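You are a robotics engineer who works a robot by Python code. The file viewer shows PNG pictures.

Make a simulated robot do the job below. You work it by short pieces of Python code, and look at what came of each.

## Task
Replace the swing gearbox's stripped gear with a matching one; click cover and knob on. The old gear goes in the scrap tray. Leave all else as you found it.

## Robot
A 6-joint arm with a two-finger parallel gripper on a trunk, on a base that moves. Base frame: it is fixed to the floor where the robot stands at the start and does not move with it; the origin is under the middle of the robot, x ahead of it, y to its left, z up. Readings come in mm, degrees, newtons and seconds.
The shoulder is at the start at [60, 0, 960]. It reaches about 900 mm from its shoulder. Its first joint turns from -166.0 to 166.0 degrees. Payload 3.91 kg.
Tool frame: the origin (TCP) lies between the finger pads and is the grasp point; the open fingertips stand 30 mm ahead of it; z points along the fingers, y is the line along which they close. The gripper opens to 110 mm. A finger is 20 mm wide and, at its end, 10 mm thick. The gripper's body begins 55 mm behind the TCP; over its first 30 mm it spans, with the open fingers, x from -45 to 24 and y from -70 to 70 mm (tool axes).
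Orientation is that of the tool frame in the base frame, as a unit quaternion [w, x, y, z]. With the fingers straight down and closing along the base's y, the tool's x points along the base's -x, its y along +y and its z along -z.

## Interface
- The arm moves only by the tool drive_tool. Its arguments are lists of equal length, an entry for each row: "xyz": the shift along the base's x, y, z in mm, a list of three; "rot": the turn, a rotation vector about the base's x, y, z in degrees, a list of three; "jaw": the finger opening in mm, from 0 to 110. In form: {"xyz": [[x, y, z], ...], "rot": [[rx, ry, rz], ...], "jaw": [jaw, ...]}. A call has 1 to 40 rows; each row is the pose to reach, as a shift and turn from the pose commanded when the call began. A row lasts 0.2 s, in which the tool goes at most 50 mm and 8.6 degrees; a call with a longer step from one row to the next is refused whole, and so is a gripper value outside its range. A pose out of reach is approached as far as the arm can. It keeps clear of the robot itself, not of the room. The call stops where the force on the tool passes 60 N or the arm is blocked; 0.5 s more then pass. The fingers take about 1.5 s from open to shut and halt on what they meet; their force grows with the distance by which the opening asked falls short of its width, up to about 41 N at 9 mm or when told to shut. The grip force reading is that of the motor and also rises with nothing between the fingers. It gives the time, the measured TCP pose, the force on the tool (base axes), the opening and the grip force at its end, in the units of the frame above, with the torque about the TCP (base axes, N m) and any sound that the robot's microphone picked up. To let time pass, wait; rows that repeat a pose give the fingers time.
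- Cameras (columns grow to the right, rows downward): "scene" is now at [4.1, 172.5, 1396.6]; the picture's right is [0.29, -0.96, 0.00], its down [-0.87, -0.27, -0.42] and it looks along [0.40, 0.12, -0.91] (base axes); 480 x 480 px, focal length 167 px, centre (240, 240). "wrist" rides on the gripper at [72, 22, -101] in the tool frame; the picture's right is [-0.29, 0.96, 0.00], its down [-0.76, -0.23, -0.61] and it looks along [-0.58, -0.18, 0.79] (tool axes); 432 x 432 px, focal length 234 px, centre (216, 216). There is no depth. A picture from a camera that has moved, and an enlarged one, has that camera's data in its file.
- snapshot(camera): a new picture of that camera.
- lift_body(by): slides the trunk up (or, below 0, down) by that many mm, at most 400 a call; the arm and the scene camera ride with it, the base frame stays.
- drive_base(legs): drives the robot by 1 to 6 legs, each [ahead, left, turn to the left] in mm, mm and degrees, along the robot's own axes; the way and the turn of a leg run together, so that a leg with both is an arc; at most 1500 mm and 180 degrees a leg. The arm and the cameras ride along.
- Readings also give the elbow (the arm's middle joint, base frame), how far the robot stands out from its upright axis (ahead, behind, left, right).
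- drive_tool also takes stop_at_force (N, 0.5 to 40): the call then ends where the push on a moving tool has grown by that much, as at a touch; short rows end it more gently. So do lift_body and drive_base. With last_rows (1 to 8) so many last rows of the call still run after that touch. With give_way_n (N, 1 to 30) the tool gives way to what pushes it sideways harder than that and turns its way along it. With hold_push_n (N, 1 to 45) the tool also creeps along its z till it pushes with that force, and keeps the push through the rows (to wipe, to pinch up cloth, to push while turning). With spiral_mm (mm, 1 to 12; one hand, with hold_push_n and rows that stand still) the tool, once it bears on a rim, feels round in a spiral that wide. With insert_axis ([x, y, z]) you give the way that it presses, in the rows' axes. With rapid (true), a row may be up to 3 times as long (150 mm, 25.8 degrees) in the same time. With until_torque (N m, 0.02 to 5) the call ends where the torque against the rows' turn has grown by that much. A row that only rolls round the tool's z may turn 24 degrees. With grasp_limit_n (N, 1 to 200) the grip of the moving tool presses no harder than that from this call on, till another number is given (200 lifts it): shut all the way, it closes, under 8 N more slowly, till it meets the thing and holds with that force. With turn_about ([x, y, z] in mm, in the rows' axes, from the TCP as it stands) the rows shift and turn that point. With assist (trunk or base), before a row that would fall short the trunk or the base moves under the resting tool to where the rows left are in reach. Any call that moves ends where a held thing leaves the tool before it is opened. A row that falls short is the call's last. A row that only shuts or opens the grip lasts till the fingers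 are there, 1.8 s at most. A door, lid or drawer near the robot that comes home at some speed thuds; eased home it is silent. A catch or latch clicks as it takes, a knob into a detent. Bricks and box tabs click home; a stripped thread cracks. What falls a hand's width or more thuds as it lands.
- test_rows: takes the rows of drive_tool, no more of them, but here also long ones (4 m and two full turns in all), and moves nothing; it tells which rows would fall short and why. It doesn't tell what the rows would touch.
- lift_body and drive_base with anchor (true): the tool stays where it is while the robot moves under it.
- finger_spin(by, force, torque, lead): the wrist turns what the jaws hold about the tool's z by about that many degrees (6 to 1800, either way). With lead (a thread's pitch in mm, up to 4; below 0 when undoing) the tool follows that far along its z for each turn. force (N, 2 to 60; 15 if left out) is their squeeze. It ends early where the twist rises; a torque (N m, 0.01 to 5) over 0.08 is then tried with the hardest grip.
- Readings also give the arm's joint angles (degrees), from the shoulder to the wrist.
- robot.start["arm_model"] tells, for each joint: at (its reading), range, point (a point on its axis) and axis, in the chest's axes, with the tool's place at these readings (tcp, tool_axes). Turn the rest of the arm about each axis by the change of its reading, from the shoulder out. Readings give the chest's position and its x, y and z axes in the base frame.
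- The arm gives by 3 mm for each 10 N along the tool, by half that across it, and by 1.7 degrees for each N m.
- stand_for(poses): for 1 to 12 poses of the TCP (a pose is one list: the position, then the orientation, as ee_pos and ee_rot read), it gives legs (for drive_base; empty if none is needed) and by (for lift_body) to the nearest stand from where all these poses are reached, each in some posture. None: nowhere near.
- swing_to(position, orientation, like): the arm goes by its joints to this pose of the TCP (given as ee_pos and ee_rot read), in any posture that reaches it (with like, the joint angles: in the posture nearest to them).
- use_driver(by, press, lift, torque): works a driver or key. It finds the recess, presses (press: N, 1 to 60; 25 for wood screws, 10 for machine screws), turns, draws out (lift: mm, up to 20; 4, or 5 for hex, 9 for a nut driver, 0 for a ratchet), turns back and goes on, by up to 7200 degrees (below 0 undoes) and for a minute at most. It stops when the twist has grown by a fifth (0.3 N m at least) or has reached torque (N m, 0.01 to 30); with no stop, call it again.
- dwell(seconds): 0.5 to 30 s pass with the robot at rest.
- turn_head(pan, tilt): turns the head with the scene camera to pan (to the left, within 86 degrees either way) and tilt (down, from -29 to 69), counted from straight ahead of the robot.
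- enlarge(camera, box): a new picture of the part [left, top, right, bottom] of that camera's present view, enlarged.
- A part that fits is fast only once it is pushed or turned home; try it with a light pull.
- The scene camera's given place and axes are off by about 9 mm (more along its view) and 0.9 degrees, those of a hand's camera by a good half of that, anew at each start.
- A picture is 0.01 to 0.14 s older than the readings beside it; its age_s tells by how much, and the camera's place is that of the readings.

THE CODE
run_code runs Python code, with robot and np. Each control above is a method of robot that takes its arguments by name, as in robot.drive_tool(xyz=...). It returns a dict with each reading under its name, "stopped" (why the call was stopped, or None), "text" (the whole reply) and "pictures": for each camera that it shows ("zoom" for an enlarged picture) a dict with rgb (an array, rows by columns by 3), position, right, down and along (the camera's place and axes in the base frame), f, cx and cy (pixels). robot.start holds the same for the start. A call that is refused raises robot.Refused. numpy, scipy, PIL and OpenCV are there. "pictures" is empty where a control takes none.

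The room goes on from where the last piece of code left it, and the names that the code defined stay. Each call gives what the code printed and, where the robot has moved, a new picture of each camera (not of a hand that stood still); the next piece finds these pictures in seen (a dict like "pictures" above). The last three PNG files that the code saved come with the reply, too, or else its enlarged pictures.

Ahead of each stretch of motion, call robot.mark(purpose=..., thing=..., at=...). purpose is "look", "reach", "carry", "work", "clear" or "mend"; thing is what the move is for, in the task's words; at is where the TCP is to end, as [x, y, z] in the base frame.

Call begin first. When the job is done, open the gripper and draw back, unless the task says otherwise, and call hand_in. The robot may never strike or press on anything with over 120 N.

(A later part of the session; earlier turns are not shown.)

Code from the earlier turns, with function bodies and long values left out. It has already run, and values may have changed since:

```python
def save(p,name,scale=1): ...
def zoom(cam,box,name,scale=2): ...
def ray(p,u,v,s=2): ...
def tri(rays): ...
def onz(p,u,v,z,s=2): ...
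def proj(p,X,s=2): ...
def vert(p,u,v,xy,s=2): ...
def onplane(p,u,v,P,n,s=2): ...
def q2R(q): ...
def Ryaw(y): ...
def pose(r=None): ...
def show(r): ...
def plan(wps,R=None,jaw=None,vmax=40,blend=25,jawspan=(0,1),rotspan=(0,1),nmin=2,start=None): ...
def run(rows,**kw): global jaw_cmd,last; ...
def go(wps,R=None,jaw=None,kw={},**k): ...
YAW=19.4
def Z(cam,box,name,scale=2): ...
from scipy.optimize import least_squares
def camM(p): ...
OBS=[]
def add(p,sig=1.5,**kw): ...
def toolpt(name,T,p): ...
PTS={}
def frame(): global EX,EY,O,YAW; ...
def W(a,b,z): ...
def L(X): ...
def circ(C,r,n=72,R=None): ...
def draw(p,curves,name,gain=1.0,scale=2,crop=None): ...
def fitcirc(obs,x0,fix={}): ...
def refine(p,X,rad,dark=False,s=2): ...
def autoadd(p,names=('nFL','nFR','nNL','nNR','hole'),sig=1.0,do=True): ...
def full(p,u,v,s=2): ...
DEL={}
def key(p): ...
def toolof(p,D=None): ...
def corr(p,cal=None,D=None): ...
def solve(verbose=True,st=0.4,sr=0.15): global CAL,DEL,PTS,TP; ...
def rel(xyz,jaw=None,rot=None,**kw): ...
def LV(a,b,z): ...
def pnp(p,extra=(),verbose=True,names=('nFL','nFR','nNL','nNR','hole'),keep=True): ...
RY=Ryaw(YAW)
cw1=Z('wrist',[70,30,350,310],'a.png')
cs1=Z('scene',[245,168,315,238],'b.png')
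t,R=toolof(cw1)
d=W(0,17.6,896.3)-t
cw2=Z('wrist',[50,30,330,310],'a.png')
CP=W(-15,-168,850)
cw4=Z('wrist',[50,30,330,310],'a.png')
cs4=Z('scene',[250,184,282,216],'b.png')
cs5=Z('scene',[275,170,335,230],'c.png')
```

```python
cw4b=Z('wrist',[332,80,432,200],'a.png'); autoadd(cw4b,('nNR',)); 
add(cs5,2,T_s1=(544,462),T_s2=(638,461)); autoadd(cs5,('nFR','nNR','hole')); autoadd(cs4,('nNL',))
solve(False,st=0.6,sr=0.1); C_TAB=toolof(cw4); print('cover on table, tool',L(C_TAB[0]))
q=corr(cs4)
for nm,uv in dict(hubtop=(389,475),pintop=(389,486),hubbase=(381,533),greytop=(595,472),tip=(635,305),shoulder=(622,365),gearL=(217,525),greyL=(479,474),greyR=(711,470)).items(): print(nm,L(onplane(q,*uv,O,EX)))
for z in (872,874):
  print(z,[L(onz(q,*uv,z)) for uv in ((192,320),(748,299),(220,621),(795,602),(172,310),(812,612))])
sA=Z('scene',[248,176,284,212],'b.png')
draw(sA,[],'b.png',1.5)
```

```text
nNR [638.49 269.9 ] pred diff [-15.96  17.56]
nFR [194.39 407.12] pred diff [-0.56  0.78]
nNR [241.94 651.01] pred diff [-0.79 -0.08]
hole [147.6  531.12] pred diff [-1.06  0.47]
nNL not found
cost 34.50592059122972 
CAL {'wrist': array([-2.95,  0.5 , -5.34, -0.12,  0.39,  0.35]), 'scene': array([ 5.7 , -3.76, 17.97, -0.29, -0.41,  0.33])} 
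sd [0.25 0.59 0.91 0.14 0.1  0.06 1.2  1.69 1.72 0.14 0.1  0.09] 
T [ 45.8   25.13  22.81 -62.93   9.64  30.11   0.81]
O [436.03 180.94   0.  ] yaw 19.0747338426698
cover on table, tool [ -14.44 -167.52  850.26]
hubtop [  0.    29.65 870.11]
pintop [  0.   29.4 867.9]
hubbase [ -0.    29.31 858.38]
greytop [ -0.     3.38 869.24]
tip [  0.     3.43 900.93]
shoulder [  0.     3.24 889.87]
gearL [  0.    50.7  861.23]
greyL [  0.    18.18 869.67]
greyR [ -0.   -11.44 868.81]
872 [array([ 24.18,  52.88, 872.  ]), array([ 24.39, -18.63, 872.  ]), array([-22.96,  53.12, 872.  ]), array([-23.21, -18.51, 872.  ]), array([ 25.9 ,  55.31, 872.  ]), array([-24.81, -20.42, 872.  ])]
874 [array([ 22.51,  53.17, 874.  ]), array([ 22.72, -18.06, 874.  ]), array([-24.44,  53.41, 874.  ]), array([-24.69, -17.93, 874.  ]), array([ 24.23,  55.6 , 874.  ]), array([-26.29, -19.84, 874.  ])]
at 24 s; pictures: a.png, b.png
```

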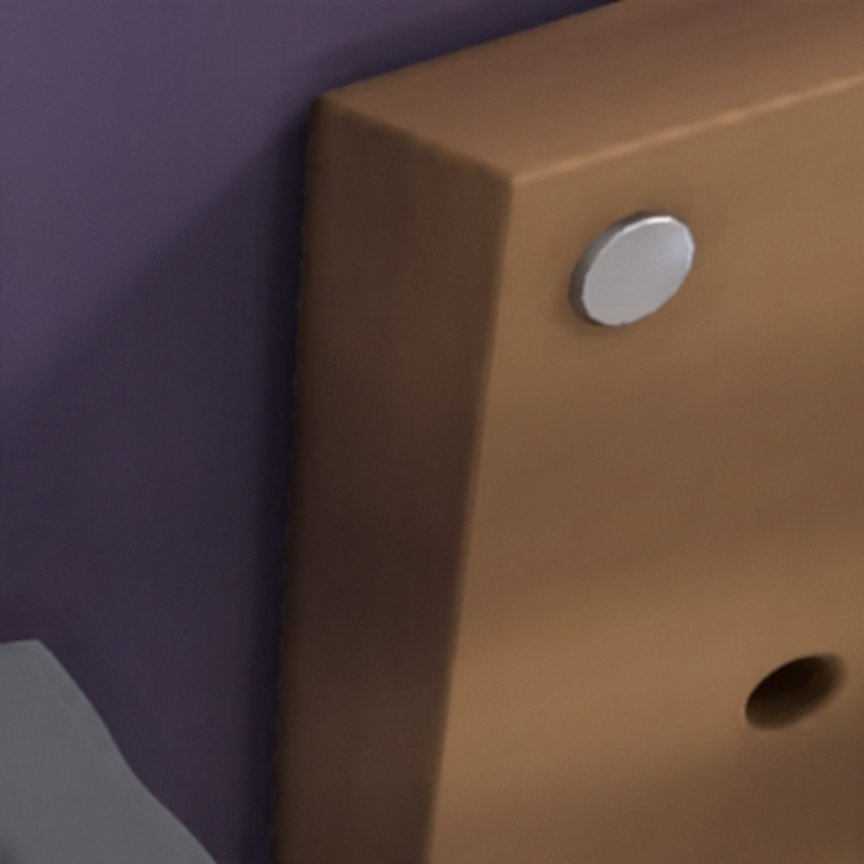

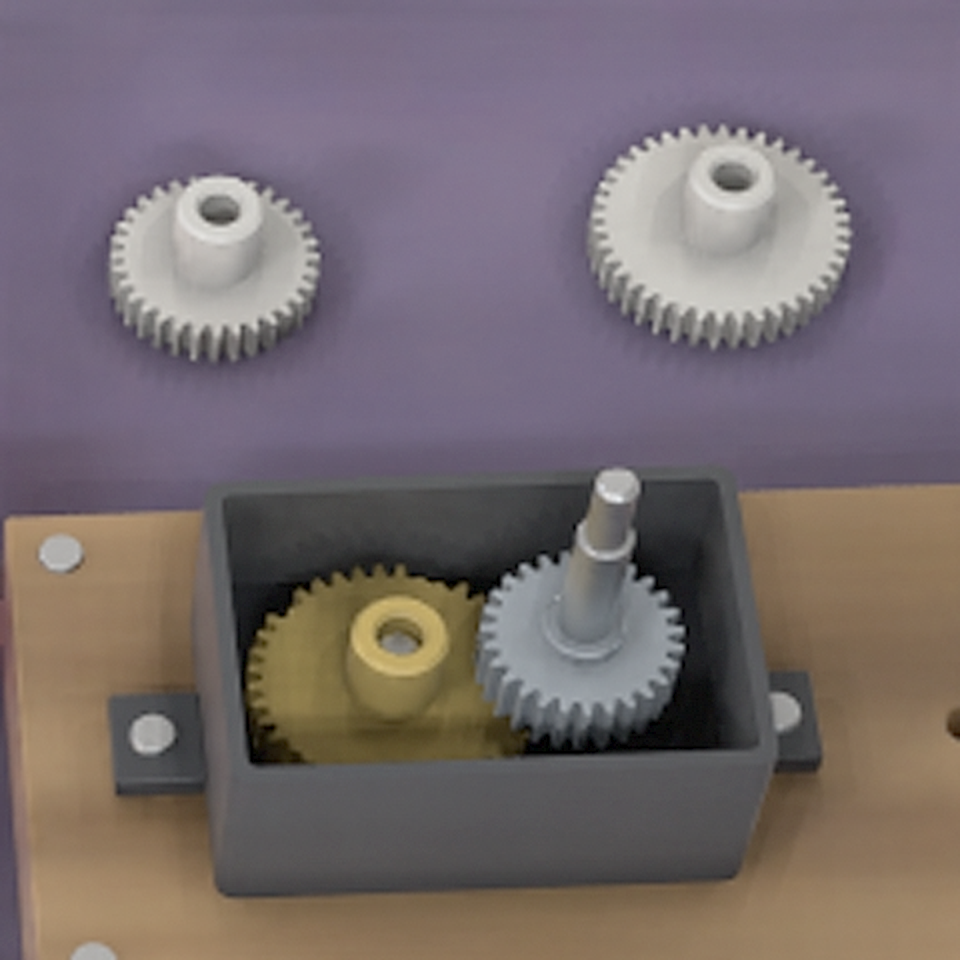

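```python
RY=Ryaw(YAW)
robot.mark(purpose='clear',thing='cover',at=(pose()[0]+[0,0,25]).tolist())
r=rel([[0,0,0]],jaw=96)
SH=W(0,3.4,907)
robot.mark(purpose='reach',thing='shaft',at=SH.tolist())
p=pose()[0]
r=go([p+[0,0,108],W(0,3.4,960),SH],RY,22,blend=[55,30],vmax=40,jawspan=(0.25,0.75))
hw1=Z('wrist',[70,40,330,300],'a.png'); hs1=Z('scene',[245,172,295,222],'b.png'); hw1z=Z('wrist',[160,120,290,250],'c.png'); pnp(hw1,names=('nNL','nNR','hole','nFL'),keep=False)
```

```text
t 24.7 pos [478.3  18.1 849.5] yaw/pitch/roll [19.    0.13  0.09] F [-0.3, 0.6, 1.3] T [-0.03, -0.07, 0.03] w 96.1 gf 0.1 stopped None
   | mean force: [0.09, 0.46, 0.47]
   | joints allow a turn about the tool's z of: [190.0, -150.0]
t 27.3 pos [434.5 184.7 910.1] yaw/pitch/roll [19.34  0.15  0.21] F [0.3, 0.9, 0.1] T [0.0, -0.04, 0.04] w 22.2 gf 0.0 stopped None
   | joints allow a turn about the tool's z of: [160.0, -180.0]
pnp ['nNL', 'nNR', 'hole', 'nFL'] delta [-0.12 -1.17 -0.2  -0.03 -0.01 -0.02] maxres 0.244214849568948 tool local [ -0.71   2.99 909.9 ] ypr [0.24 0.14 0.18]
at 27 s; pictures: scene, wrist, a.png, b.png, c.png
```

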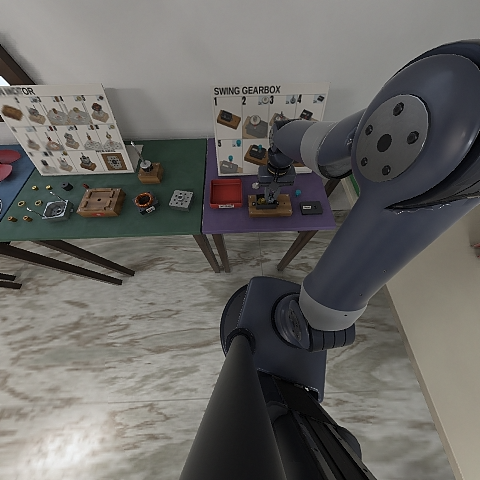

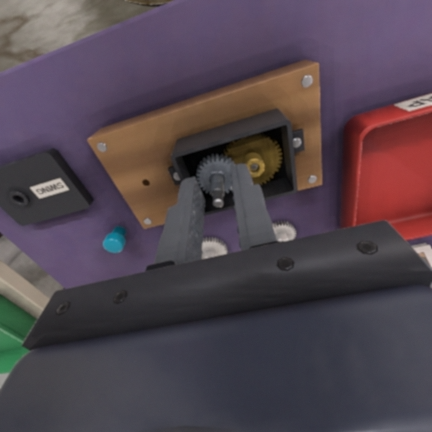

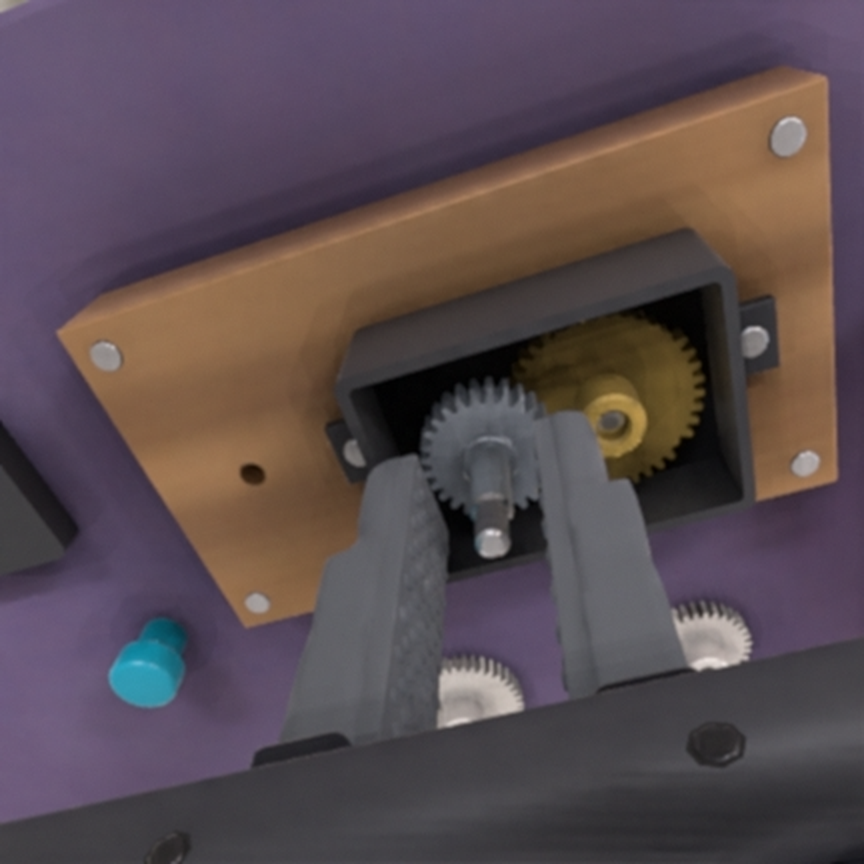

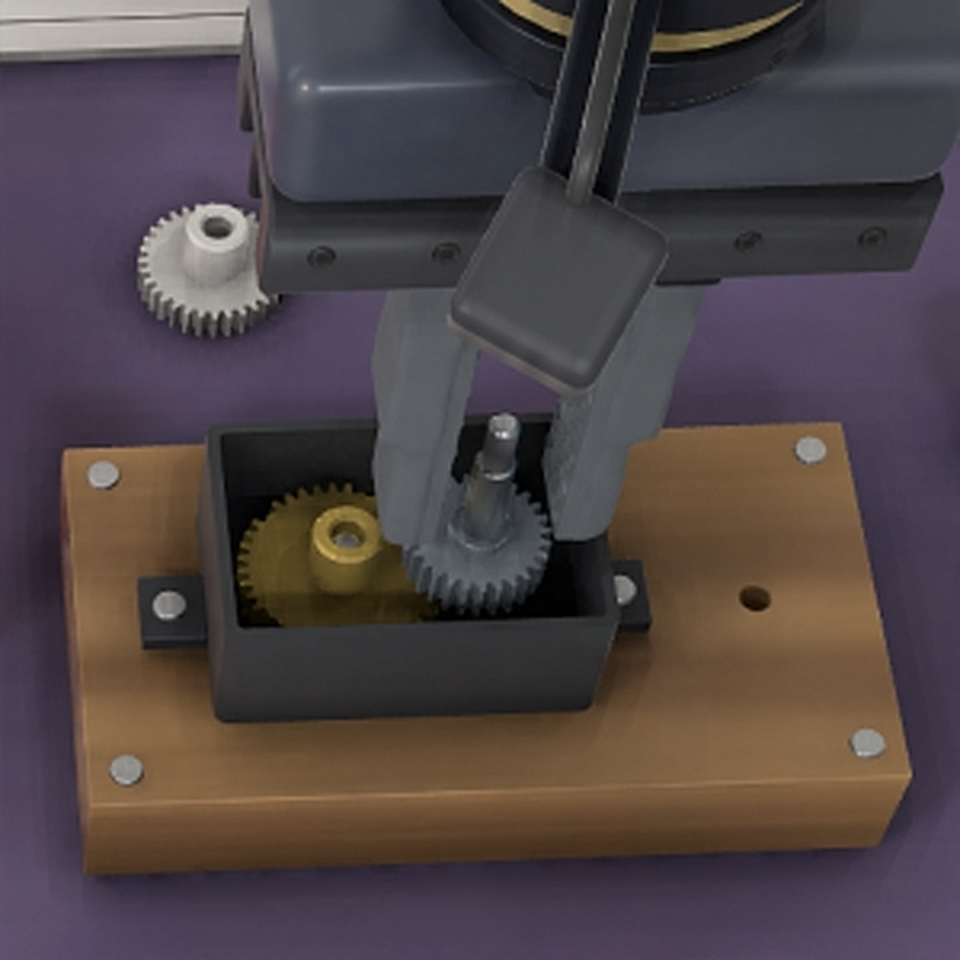

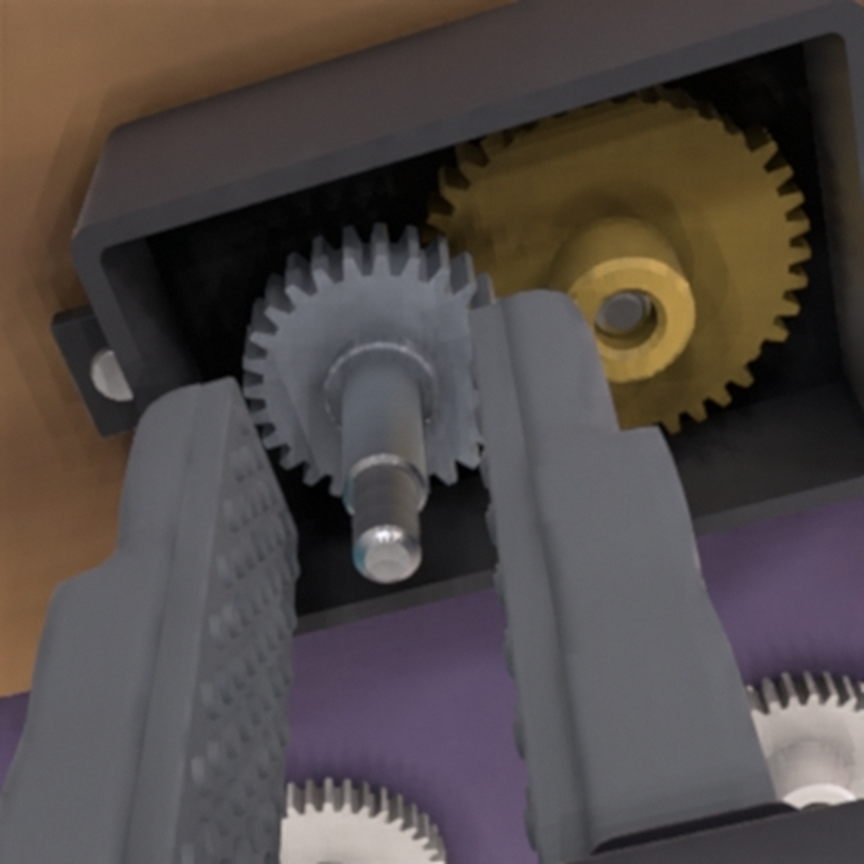

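```python
autoadd(hw1); autoadd(hs1); add(hs1,2,T_s1=(321,257),T_s2=(446,253),T_s3=(748,242),T_s4=(873,237))
add(hw1z,2,pin=(622,312),tip2=(388,560),hubO=(632,320)); add(cs4,2,pin=(389,486),hubO=(389,475),tip2=(635,303)); add(hw1z,3,T_fRn=(234,378),T_fLn=(471,311))
solve(False,st=0.6,sr=0.1)
for k in ('pin','hubO','tip2','tip','hole','gR','gL'): print(k,L(PTS[k]))
fitcirc([(hw1z,[(628,258),(672,273),(694,312),(680,360),(635,382)]),(cs4,[(335,475),(352,443),(389,430),(427,443),(444,475),(426,508),(388,520),(350,507)])],[0,29.5,870,7])
fitcirc([(hw1z,[(790,172),(804,200),(810,227),(811,255),(807,283),(800,312),(785,340),(751,383),(729,404),(703,420),(676,433)]),(cs4,[(218,522),(221,501),(228,480),(241,459),(272,426),(294,412),(318,403),(342,398),(366,396),(391,396)])],[0,29.5,858,21])
fitcirc([(sA,[(590,222),(598,189),(620,160),(662,134),(707,124),(760,132),(812,160),(842,200),(851,234)])],[114,-39,824,21],fix={2:824.5})
t,R=toolof(hw1); print('tool',L(t))
d=W(0,3.3,906.5)-t
r=rel([d*0.6,d,d],jaw=[17,12,0])
hw2=Z('wrist',[70,40,330,300],'a.png'); hw2z=Z('wrist',[160,120,290,250],'c.png'); S_SEAT=pnp(hw2,keep=True)
```

```text
nFL [806.23 463.81] pred diff [ 0.04 -0.24]
nFR [257.41 603.51] pred diff [-0.21  0.31]
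nNL [789.12 136.21] pred diff [0.21 0.14]
nNR [105.72 356.44] pred diff [-0.15  0.1 ]
hole [252.97 474.31] pred diff [0.23 0.07]
nFL [102.65 474.57] pred diff [ 0.66 -0.06]
nFR [811.   449.78] pred diff [1.22 0.39]
nNL [126.09 769.71] pred diff [ 0.78 -0.07]
nNR [868.02 743.2 ] pred diff [0.84 0.32]
hole [754.65 598.97] pred diff [0.45 0.51]
cost 37.927144406992106 
CAL {'wrist': array([-2.94,  0.54, -5.54, -0.12,  0.37,  0.35]), 'scene': array([ 5.23, -3.84, 17.72, -0.29, -0.38,  0.33])} 
sd [0.24 0.58 0.89 0.14 0.09 0.06 1.15 1.63 1.68 0.14 0.09 0.08] 
T [ 45.82  25.14  22.88 -63.09   9.64  30.11   0.83]
O [435.97 181.     0.  ] yaw 19.061950007654357
pin [  0.25  29.29 867.65]
hubO [ -0.34  29.86 870.84]
tip2 [  1.43   3.05 899.73]
tip [  0.39   3.17 900.04]
hole [  0.12 -57.46 844.51]
gR [114.87 -39.04 836.01]
gL [113.31  43.48 834.48]
circle [  0.89  29.41 869.12   7.  ] rms 0.17673350661946297
circle [  0.14  29.55 860.17  20.69] rms 0.1163523201039071
circle [116.38 -39.42 824.5   20.96] rms 0.24582998534482184
tool [ -0.65   2.9  909.94]
t 28.5 pos [435.  184.7 905.6] yaw/pitch/roll [19.23 -0.28  0.4 ] F [-0.1, 0.3, 0.1] T [-0.03, 0.01, -0.01] w 6.3 gf 41.0 stopped None
   | joints allow a turn about the tool's z of: [160.0, -180.0]
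pnp ['nFL', 'nFR', 'nNL', 'nNR', 'hole'] delta [-0.67 -0.92 -0.23 -0.08  0.01  0.11] maxres 0.26908011429378575 tool local [ -0.65   3.16 905.37] ypr [ 0.27 -0.27  0.32]
at 29 s; pictures: scene, wrist, a.png, c.png
```

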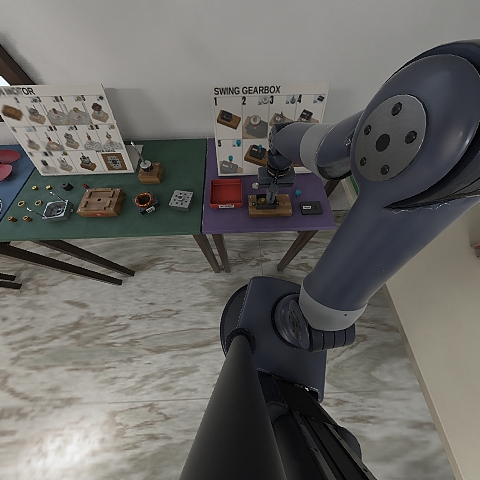

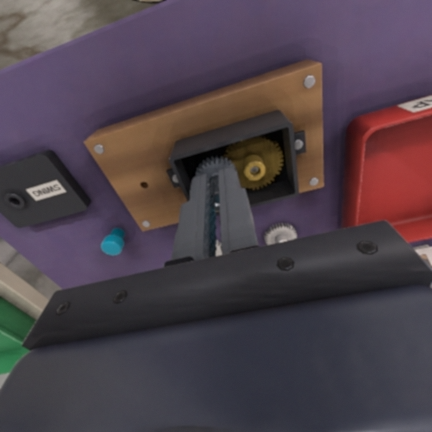

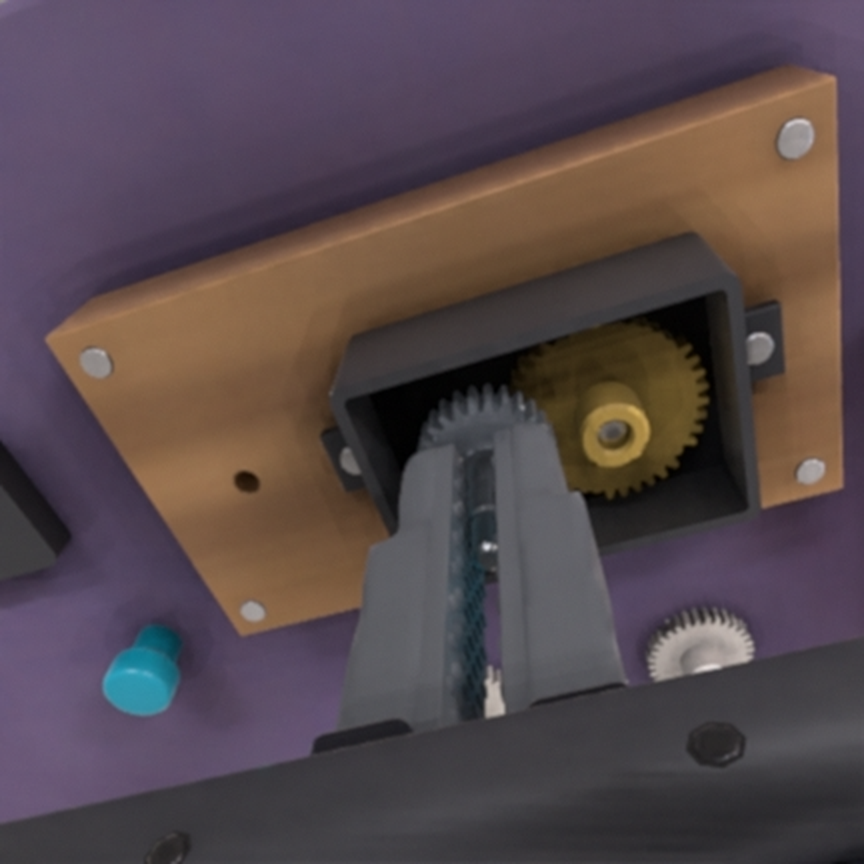

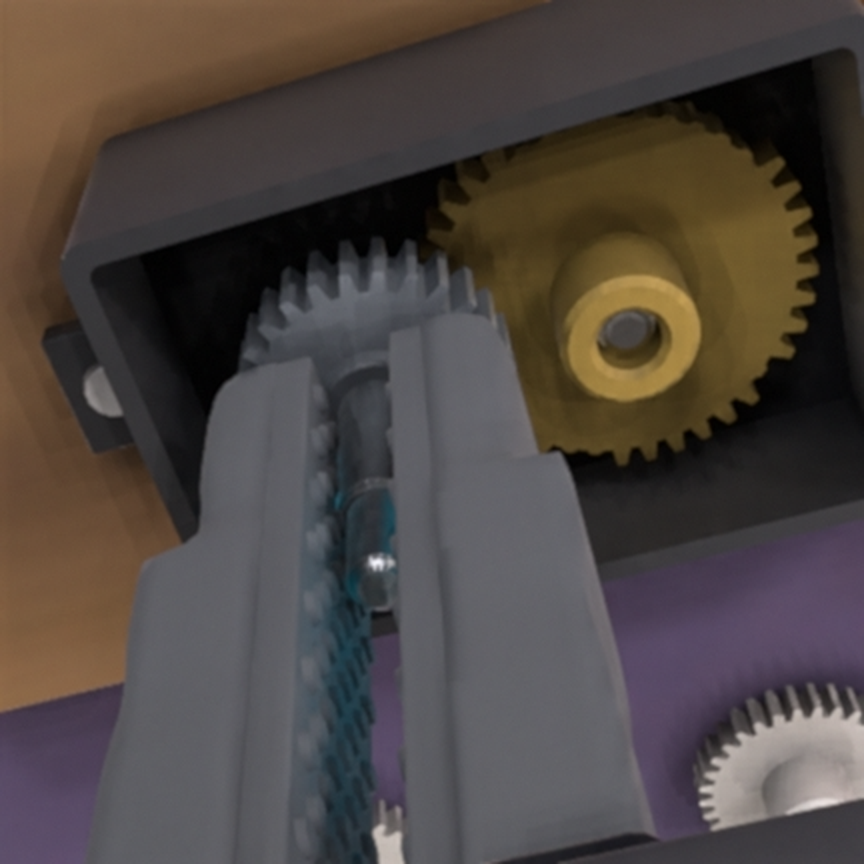

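```python
HO=PTS['hole'].copy()
robot.mark(purpose='carry',thing='shaft',at=[HO[0],HO[1],900])
p=pose()[0]; t=S_SEAT[0]; off=p-t
tgt=np.array([HO[0],HO[1],922.0])+LV(-0.65,-0.1,0)+off
top=p+[0,0,50]
r=go([top,[tgt[0],tgt[1],top[2]],tgt],None,blend=[16,24],vmax=17)
hw3=Z('wrist',[110,30,400,320],'a.png'); hs3=Z('scene',[265,175,305,215],'b.png'); hw3z=Z('wrist',[160,120,270,230],'c.png')
```

```text
t 31.4 pos [454.8 125.3 922.1] yaw/pitch/roll [19.23 -0.47 -0.04] F [-0.3, 0.0, 0.0] T [0.02, -0.02, -0.01] w 6.3 gf 41.1 stopped None
   | joints allow a turn about the tool's z of: [170.0, -170.0]
at 31 s; pictures: scene, wrist, a.png, b.png, c.png
```

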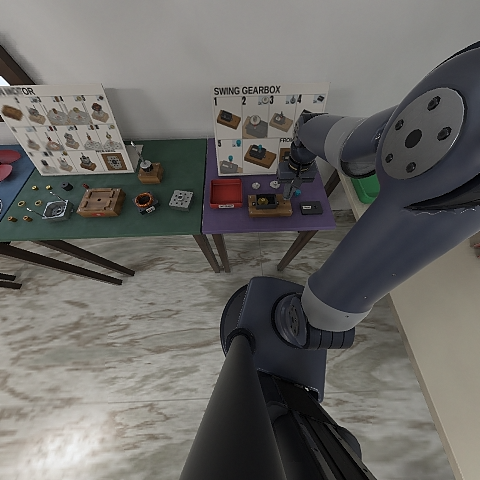

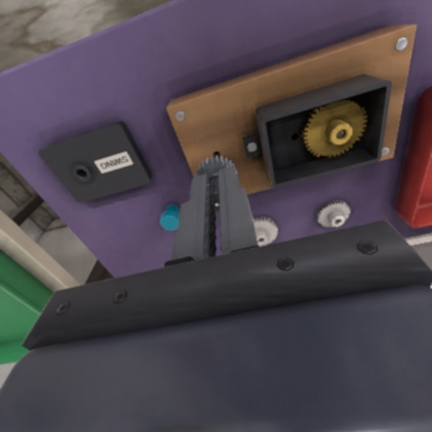

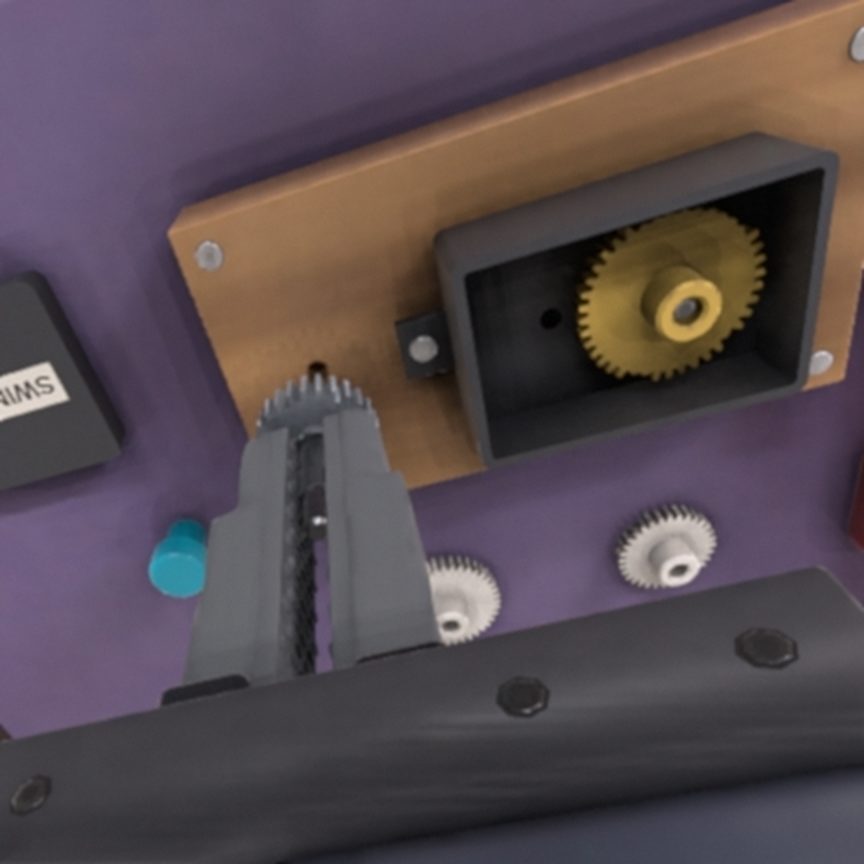

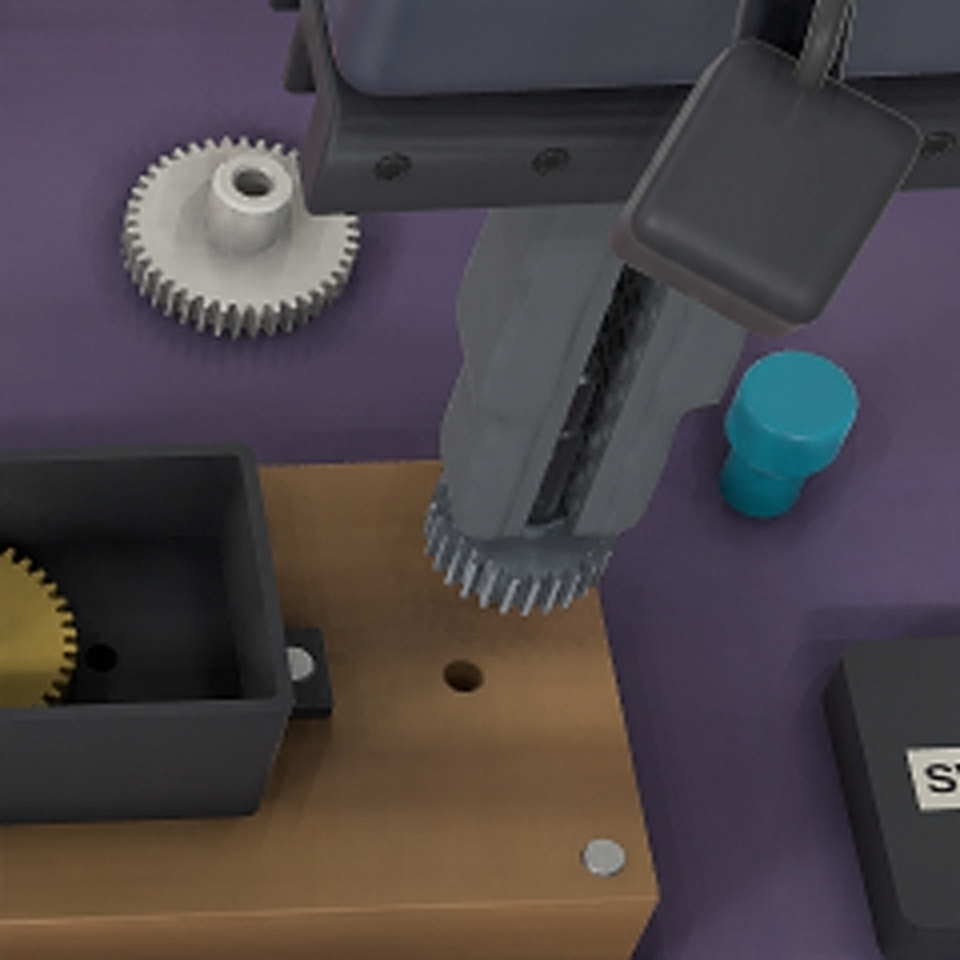

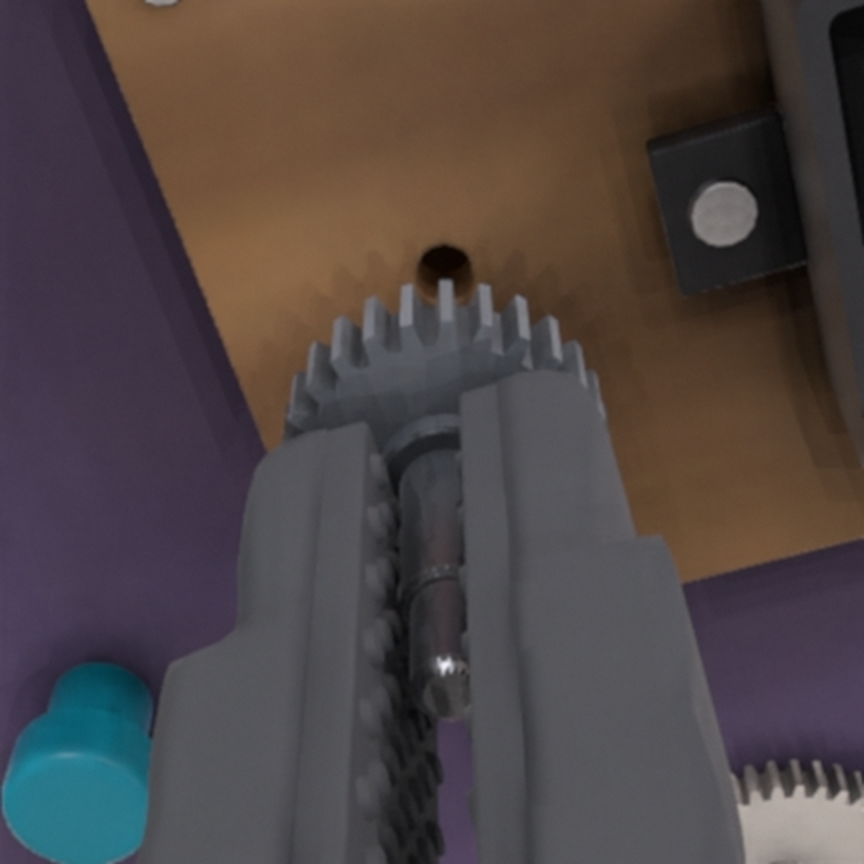

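```python
hw3b=Z('wrist',[250,20,432,202],'a.png')
autoadd(hw3,('nNR',)); autoadd(hw3b,('nNL',)); autoadd(hs3,('nNR','hole'))
add(hw3,1.5,fh=(551,319),gL=(679,570),gR=(451,625),earR=(423,348),pin=(685,308)); add(hs3,2,fh=(101,659),gR=(252,182),T_s1=(392,167),T_s2=(550,160))
add(hw3z,2,earR=(724,214)); add(hw1,earL=(754,341)); add(hs1,earL=(169,605)); add(hw2,earL=(759,348))
add(hw2z,2,pin=(626,329))
solve(False,st=0.6,sr=0.1)
for k in ('pin','fh','hubO','hole','gR','gL','earL'): print(k,L(PTS[k]))
S_SEAT=toolof(hw2); t,R=toolof(hw3)
print('seat',L(S_SEAT[0]),'now',L(t))
fh=PTS['fh'].copy(); fh[2]=846
S_TIP=S_SEAT[1].inv().apply(fh-S_SEAT[0]); print('tip in tool',S_TIP,'tip now',L(t+R.apply(S_TIP)))
hs3b=Z('scene',[252,186,284,218],'b.png'); draw(hs3b,[],'b.png',1.6); draw(hw3b,[],'a.png',1.6)
```

```text
nNR [209.06 255.82] pred diff [-4.41 -0.47]
nNL not found
nNR [604.04 857.06] pred diff [-0.12  0.42]
hole [462.57 676.72] pred diff [-0.25  0.56]
cost 43.309440446756355 
CAL {'wrist': array([-2.9 ,  0.52, -5.54, -0.13,  0.35,  0.36]), 'scene': array([ 4.98, -3.75, 17.64, -0.28, -0.37,  0.36])} 
sd [0.24 0.57 0.88 0.13 0.09 0.06 1.11 1.6  1.65 0.14 0.09 0.08] 
T [ 45.85  25.16  22.85 -63.07   9.63  30.1    0.83]
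O [436.09 181.02   0.  ] yaw 19.029568511174265
pin [  0.01  29.31 867.87]
fh [  0.32   3.34 852.39]
hubO [ -0.39  29.88 870.84]
hole [  0.12 -57.49 844.41]
gR [114.98 -39.05 836.02]
gL [113.31  43.51 834.52]
earL [ -0.24  63.54 849.89]
seat [ -0.7    3.17 905.4 ] now [ -0.03 -57.84 922.16]
tip in tool [-0.63 -0.07 59.4 ] tip now [  1.02 -58.11 862.76]
at 31 s; pictures: b.png, a.png
```

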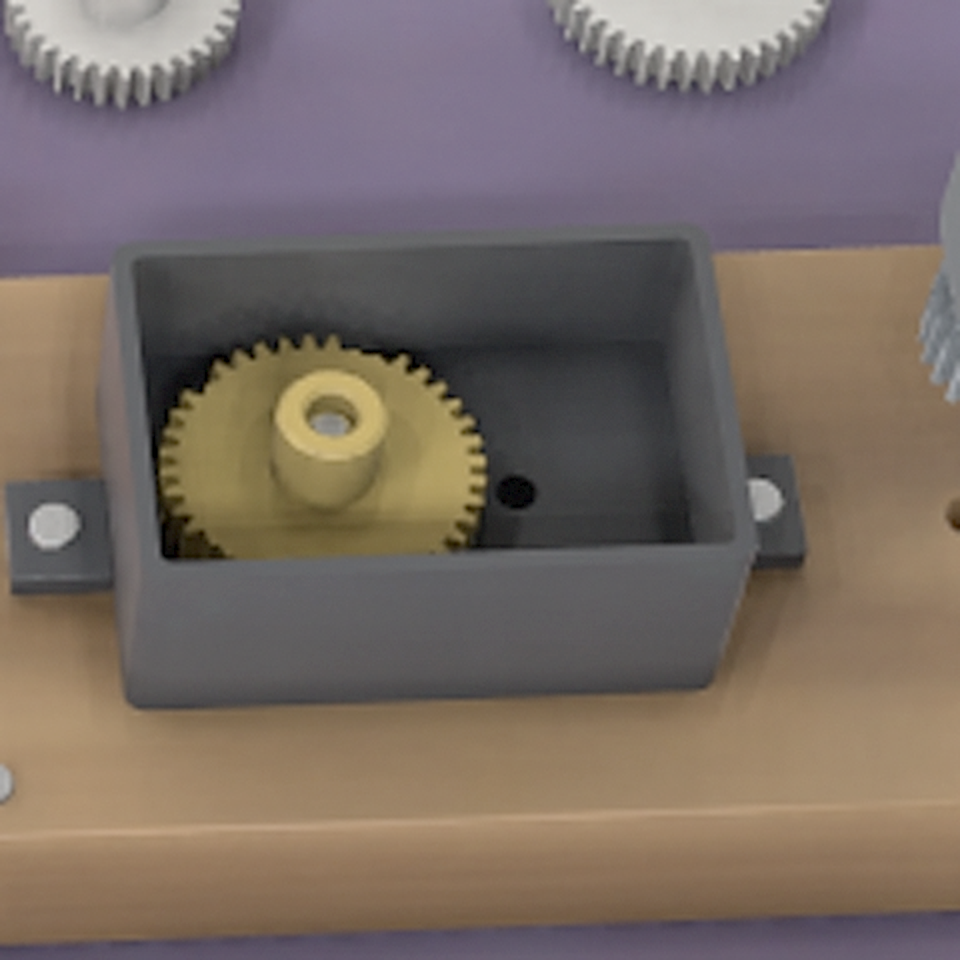

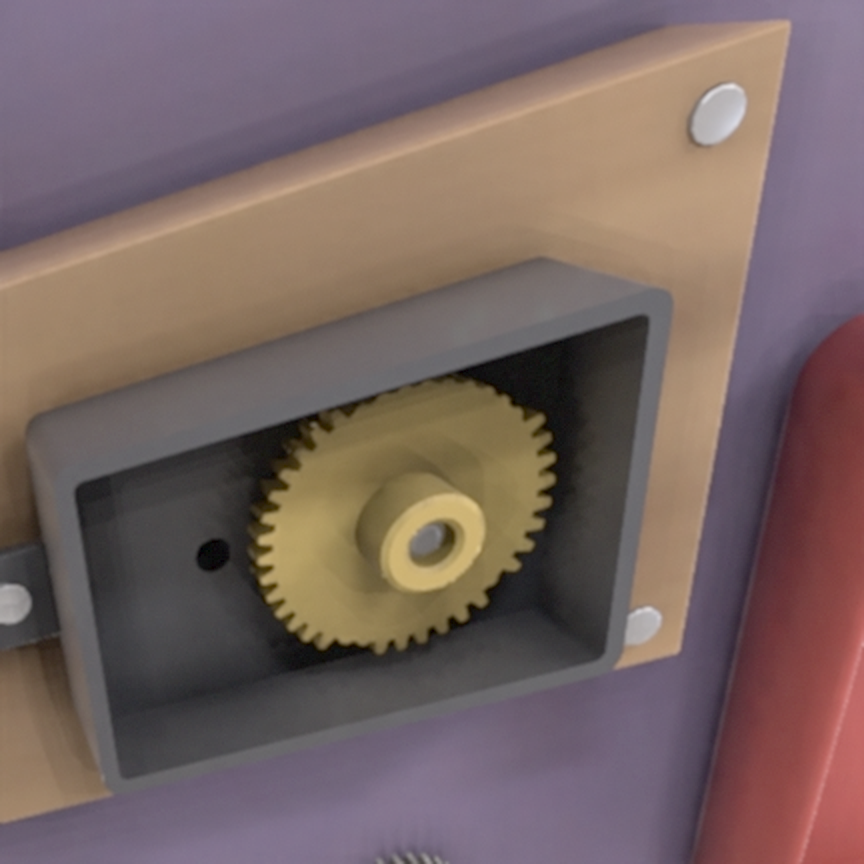

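```python
tip=t+R.apply(S_TIP); d=PTS['hole']-tip; d[2]=0; print(d)
zs=[3,7,11,14,16,18,20,22,23.5,25,26.5,28,29.5]
r=rel([d*min(1,z/7)+[0,0,-z] for z in zs],stop_at_force=4)
hw4=Z('wrist',[110,30,400,320],'a.png'); hs4=Z('scene',[265,180,305,220],'b.png')
t,R=pnp(hw4,names=('nNR',),keep=False); print('tip',L(t+R.apply(S_TIP)))
```

```text
[-1.05  0.29  0.  ]
t 33.5 pos [451.9 124.8 903.5] yaw/pitch/roll [19.34 -0.25 -0.07] F [-0.1, 0.7, 0.0] T [-0.02, 0.0, 0.03] w 6.3 gf 40.8 stopped stopped in row 8: the force on the tool changed by as much as was asked; the commanded pose now lies on the row's line, as far along as the tool got
   | joints allow a turn about the tool's z of: [170.0, -170.0]
   | stopped in row 8: the force on the tool changed by as much as was asked; the commanded pose now lies on the row's line, as far along as the tool got
pnp ['nNR'] delta [ 0.35  0.88  0.02  0.04 -0.02 -0.01] maxres 0.2963886401906848 tool local [ -2.77 -57.58 903.52] ypr [ 0.3  -0.26 -0.04]
tip [ -1.89 -57.77 844.12]
at 33 s; pictures: scene, wrist, a.png, b.png
```

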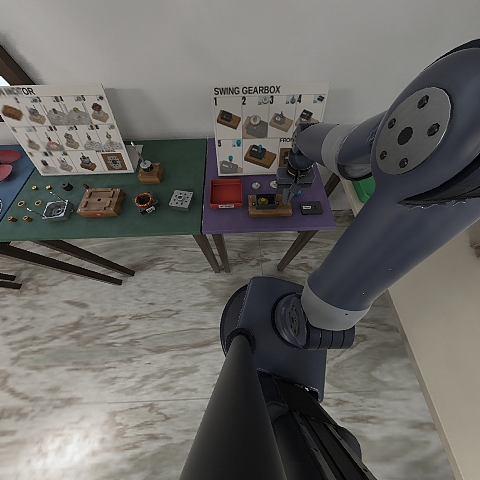

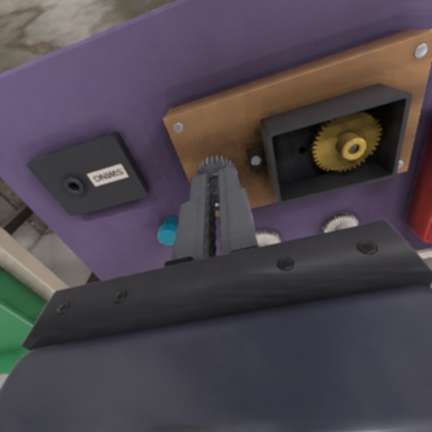

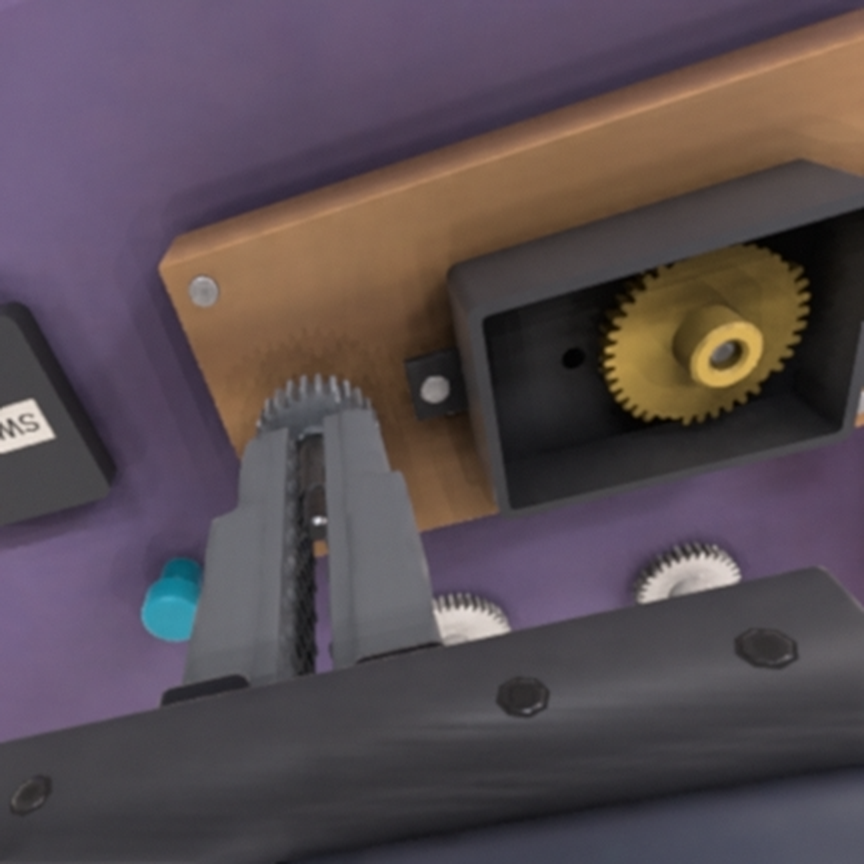

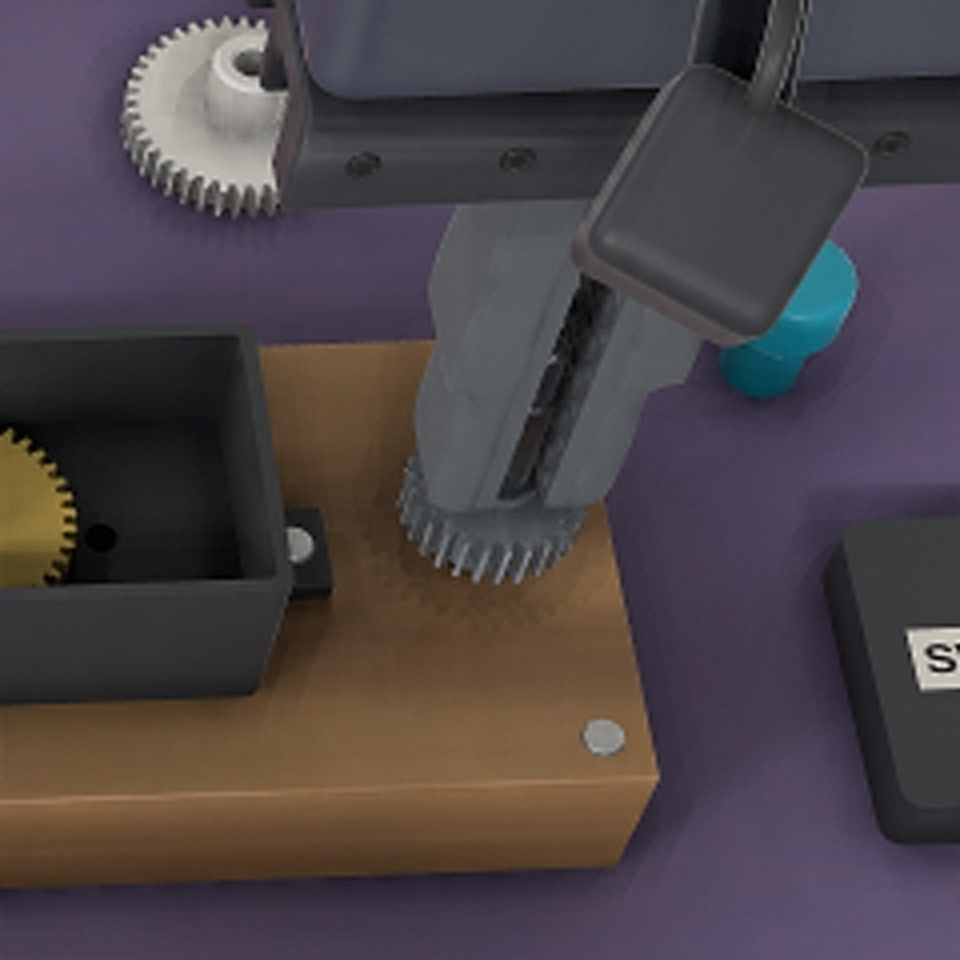

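```python
def pnp2(obs,verbose=True):
    """tool pose of one stop from known points in wrist pictures and gripper screws in scene pictures"""
    k=key(obs[0][0])
    def res(x):
        D={k:x}; out=[]
        for p,n,u,v in obs:
            t,R=toolof(p,D)
            X=t+R.apply(toolpt(n,TP,p)) if n.startswith('T_') else PTS[n]
            out.append((proj(corr(p,None,D),X)-(u,v))/(1.5 if p['cam']=='scene' else 0.8))
        return np.concatenate(out+[x[:3]/0.6,x[3:6]/0.1,x[6:9]/0.2,x[9:]/0.03])
    s=least_squares(res,np.zeros(12),loss='soft_l1',f_scale=2); DEL[k]=s.x
    t,R=toolof(obs[0][0])
    if verbose: print('pnp',[o[1] for o in obs],'delta',s.x[:6],'maxres',np.abs(s.fun[:-12]).max(),'\n  tool local',L(t),'ypr',(R*Ryaw(YAW).inv()).as_euler('zyx',degrees=True))
    return t,R
def auto(p,names):
    out=[]
    for n in names:
        uv=refine(p,PTS[n],2.6 if n=='fh' else 3.0,n in('hole','fh'))
        if uv is not None: out.append((p,n,uv[0],uv[1]))
    return out
t,R=pnp2(auto(hw4,('nNR','earR','fh'))+[(hw4,'pin',722,353),(hs4,'T_s1',363,164),(hs4,'T_s2',517,158),(hs4,'T_s4',890,144)]+auto(hs4,('nNR','earR')))
tip=t+R.apply(S_TIP); print('tip',L(tip)); d=PTS['hole']-tip; d[2]=0; print(d)
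```

```text
Traceback (most recent call last):
  File "code30", line 21, in <module>
    t,R=pnp2(auto(hw4,('nNR','earR','fh'))+[(hw4,'pin',722,353),(hs4,'T_s1',363,164),(hs4,'T_s2',517,158),(hs4,'T_s4',890,144)]+auto(hs4,('nNR','earR')))
             ~~~~^^^^^^^^^^^^^^^^^^^^^^^^^
  File "code30", line 18, in auto
    uv=refine(p,PTS[n],2.6 if n=='fh' else 3.0,n in('hole','fh'))
                ~~~^^^
KeyError: 'earR'
at 33 s; pictures: none, as the robot has not moved
```

```python
PTS['earR']=onz(corr(hw3z),724,214,PTS['earL'][2]); print(L(PTS['earR']))
t,R=pnp2(auto(hw4,('nNR','earR','fh'))+[(hw4,'pin',722,353),(hs4,'T_s1',363,164),(hs4,'T_s2',517,158),(hs4,'T_s4',890,144)]+auto(hs4,('nNR',)))
tip=t+R.apply(S_TIP); print('tip',L(tip)); d=PTS['hole']-tip; d[2]=0; print(d)
```

```text
[  0.01 -28.68 849.89]
pnp ['nNR', 'earR', 'fh', 'pin', 'T_s1', 'T_s2', 'T_s4', 'nNR'] delta [ 0.61  0.87 -0.56  0.05 -0.   -0.05] maxres 101.99873256271803 
  tool local [ -2.53 -57.67 902.94] ypr [ 0.26 -0.25 -0.03]
tip [ -1.66 -57.85 843.54]
[1.57 0.92 0.  ]
at 33 s; pictures: none, as the robot has not moved
```

```python
d=LV(1.9,0.35,0)
r=rel([d+[0,0,0.3]]+[d+[0,0,-z] for z in (1,2.5,4,5.5,7,8.5,10,11.5)],stop_at_force=4)
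hw5=Z('wrist',[110,30,400,320],'a.png'); hs5=Z('scene',[265,180,305,220],'b.png')
t,R=pnp2(auto(hw5,('nNR','earR'))); print('tip',L(t+R.apply(S_TIP)))
```

```text
t 35.7 pos [454.5 127.9 895.6] yaw/pitch/roll [19.34 -0.36 -0.06] F [0.1, -0.1, -0.9] T [0.0, -0.02, 0.01] w 6.3 gf 41.0 stopped stopped in row 8: the force on the tool changed by as much as was asked; the commanded pose now lies on the row's line, as far along as the tool got
   | joints allow a turn about the tool's z of: [170.0, -170.0]
   | stopped in row 8: the force on the tool changed by as much as was asked; the commanded pose now lies on the row's line, as far along as the tool got
pnp ['nNR', 'earR'] delta [-0.05 -0.66  0.49 -0.    0.   -0.03] maxres 0.9198992939300155 
  tool local [ -0.18 -56.83 896.09] ypr [ 0.28 -0.35 -0.06]
tip [  0.78 -57.07 836.69]
at 36 s; pictures: scene, wrist, a.png, b.png
```

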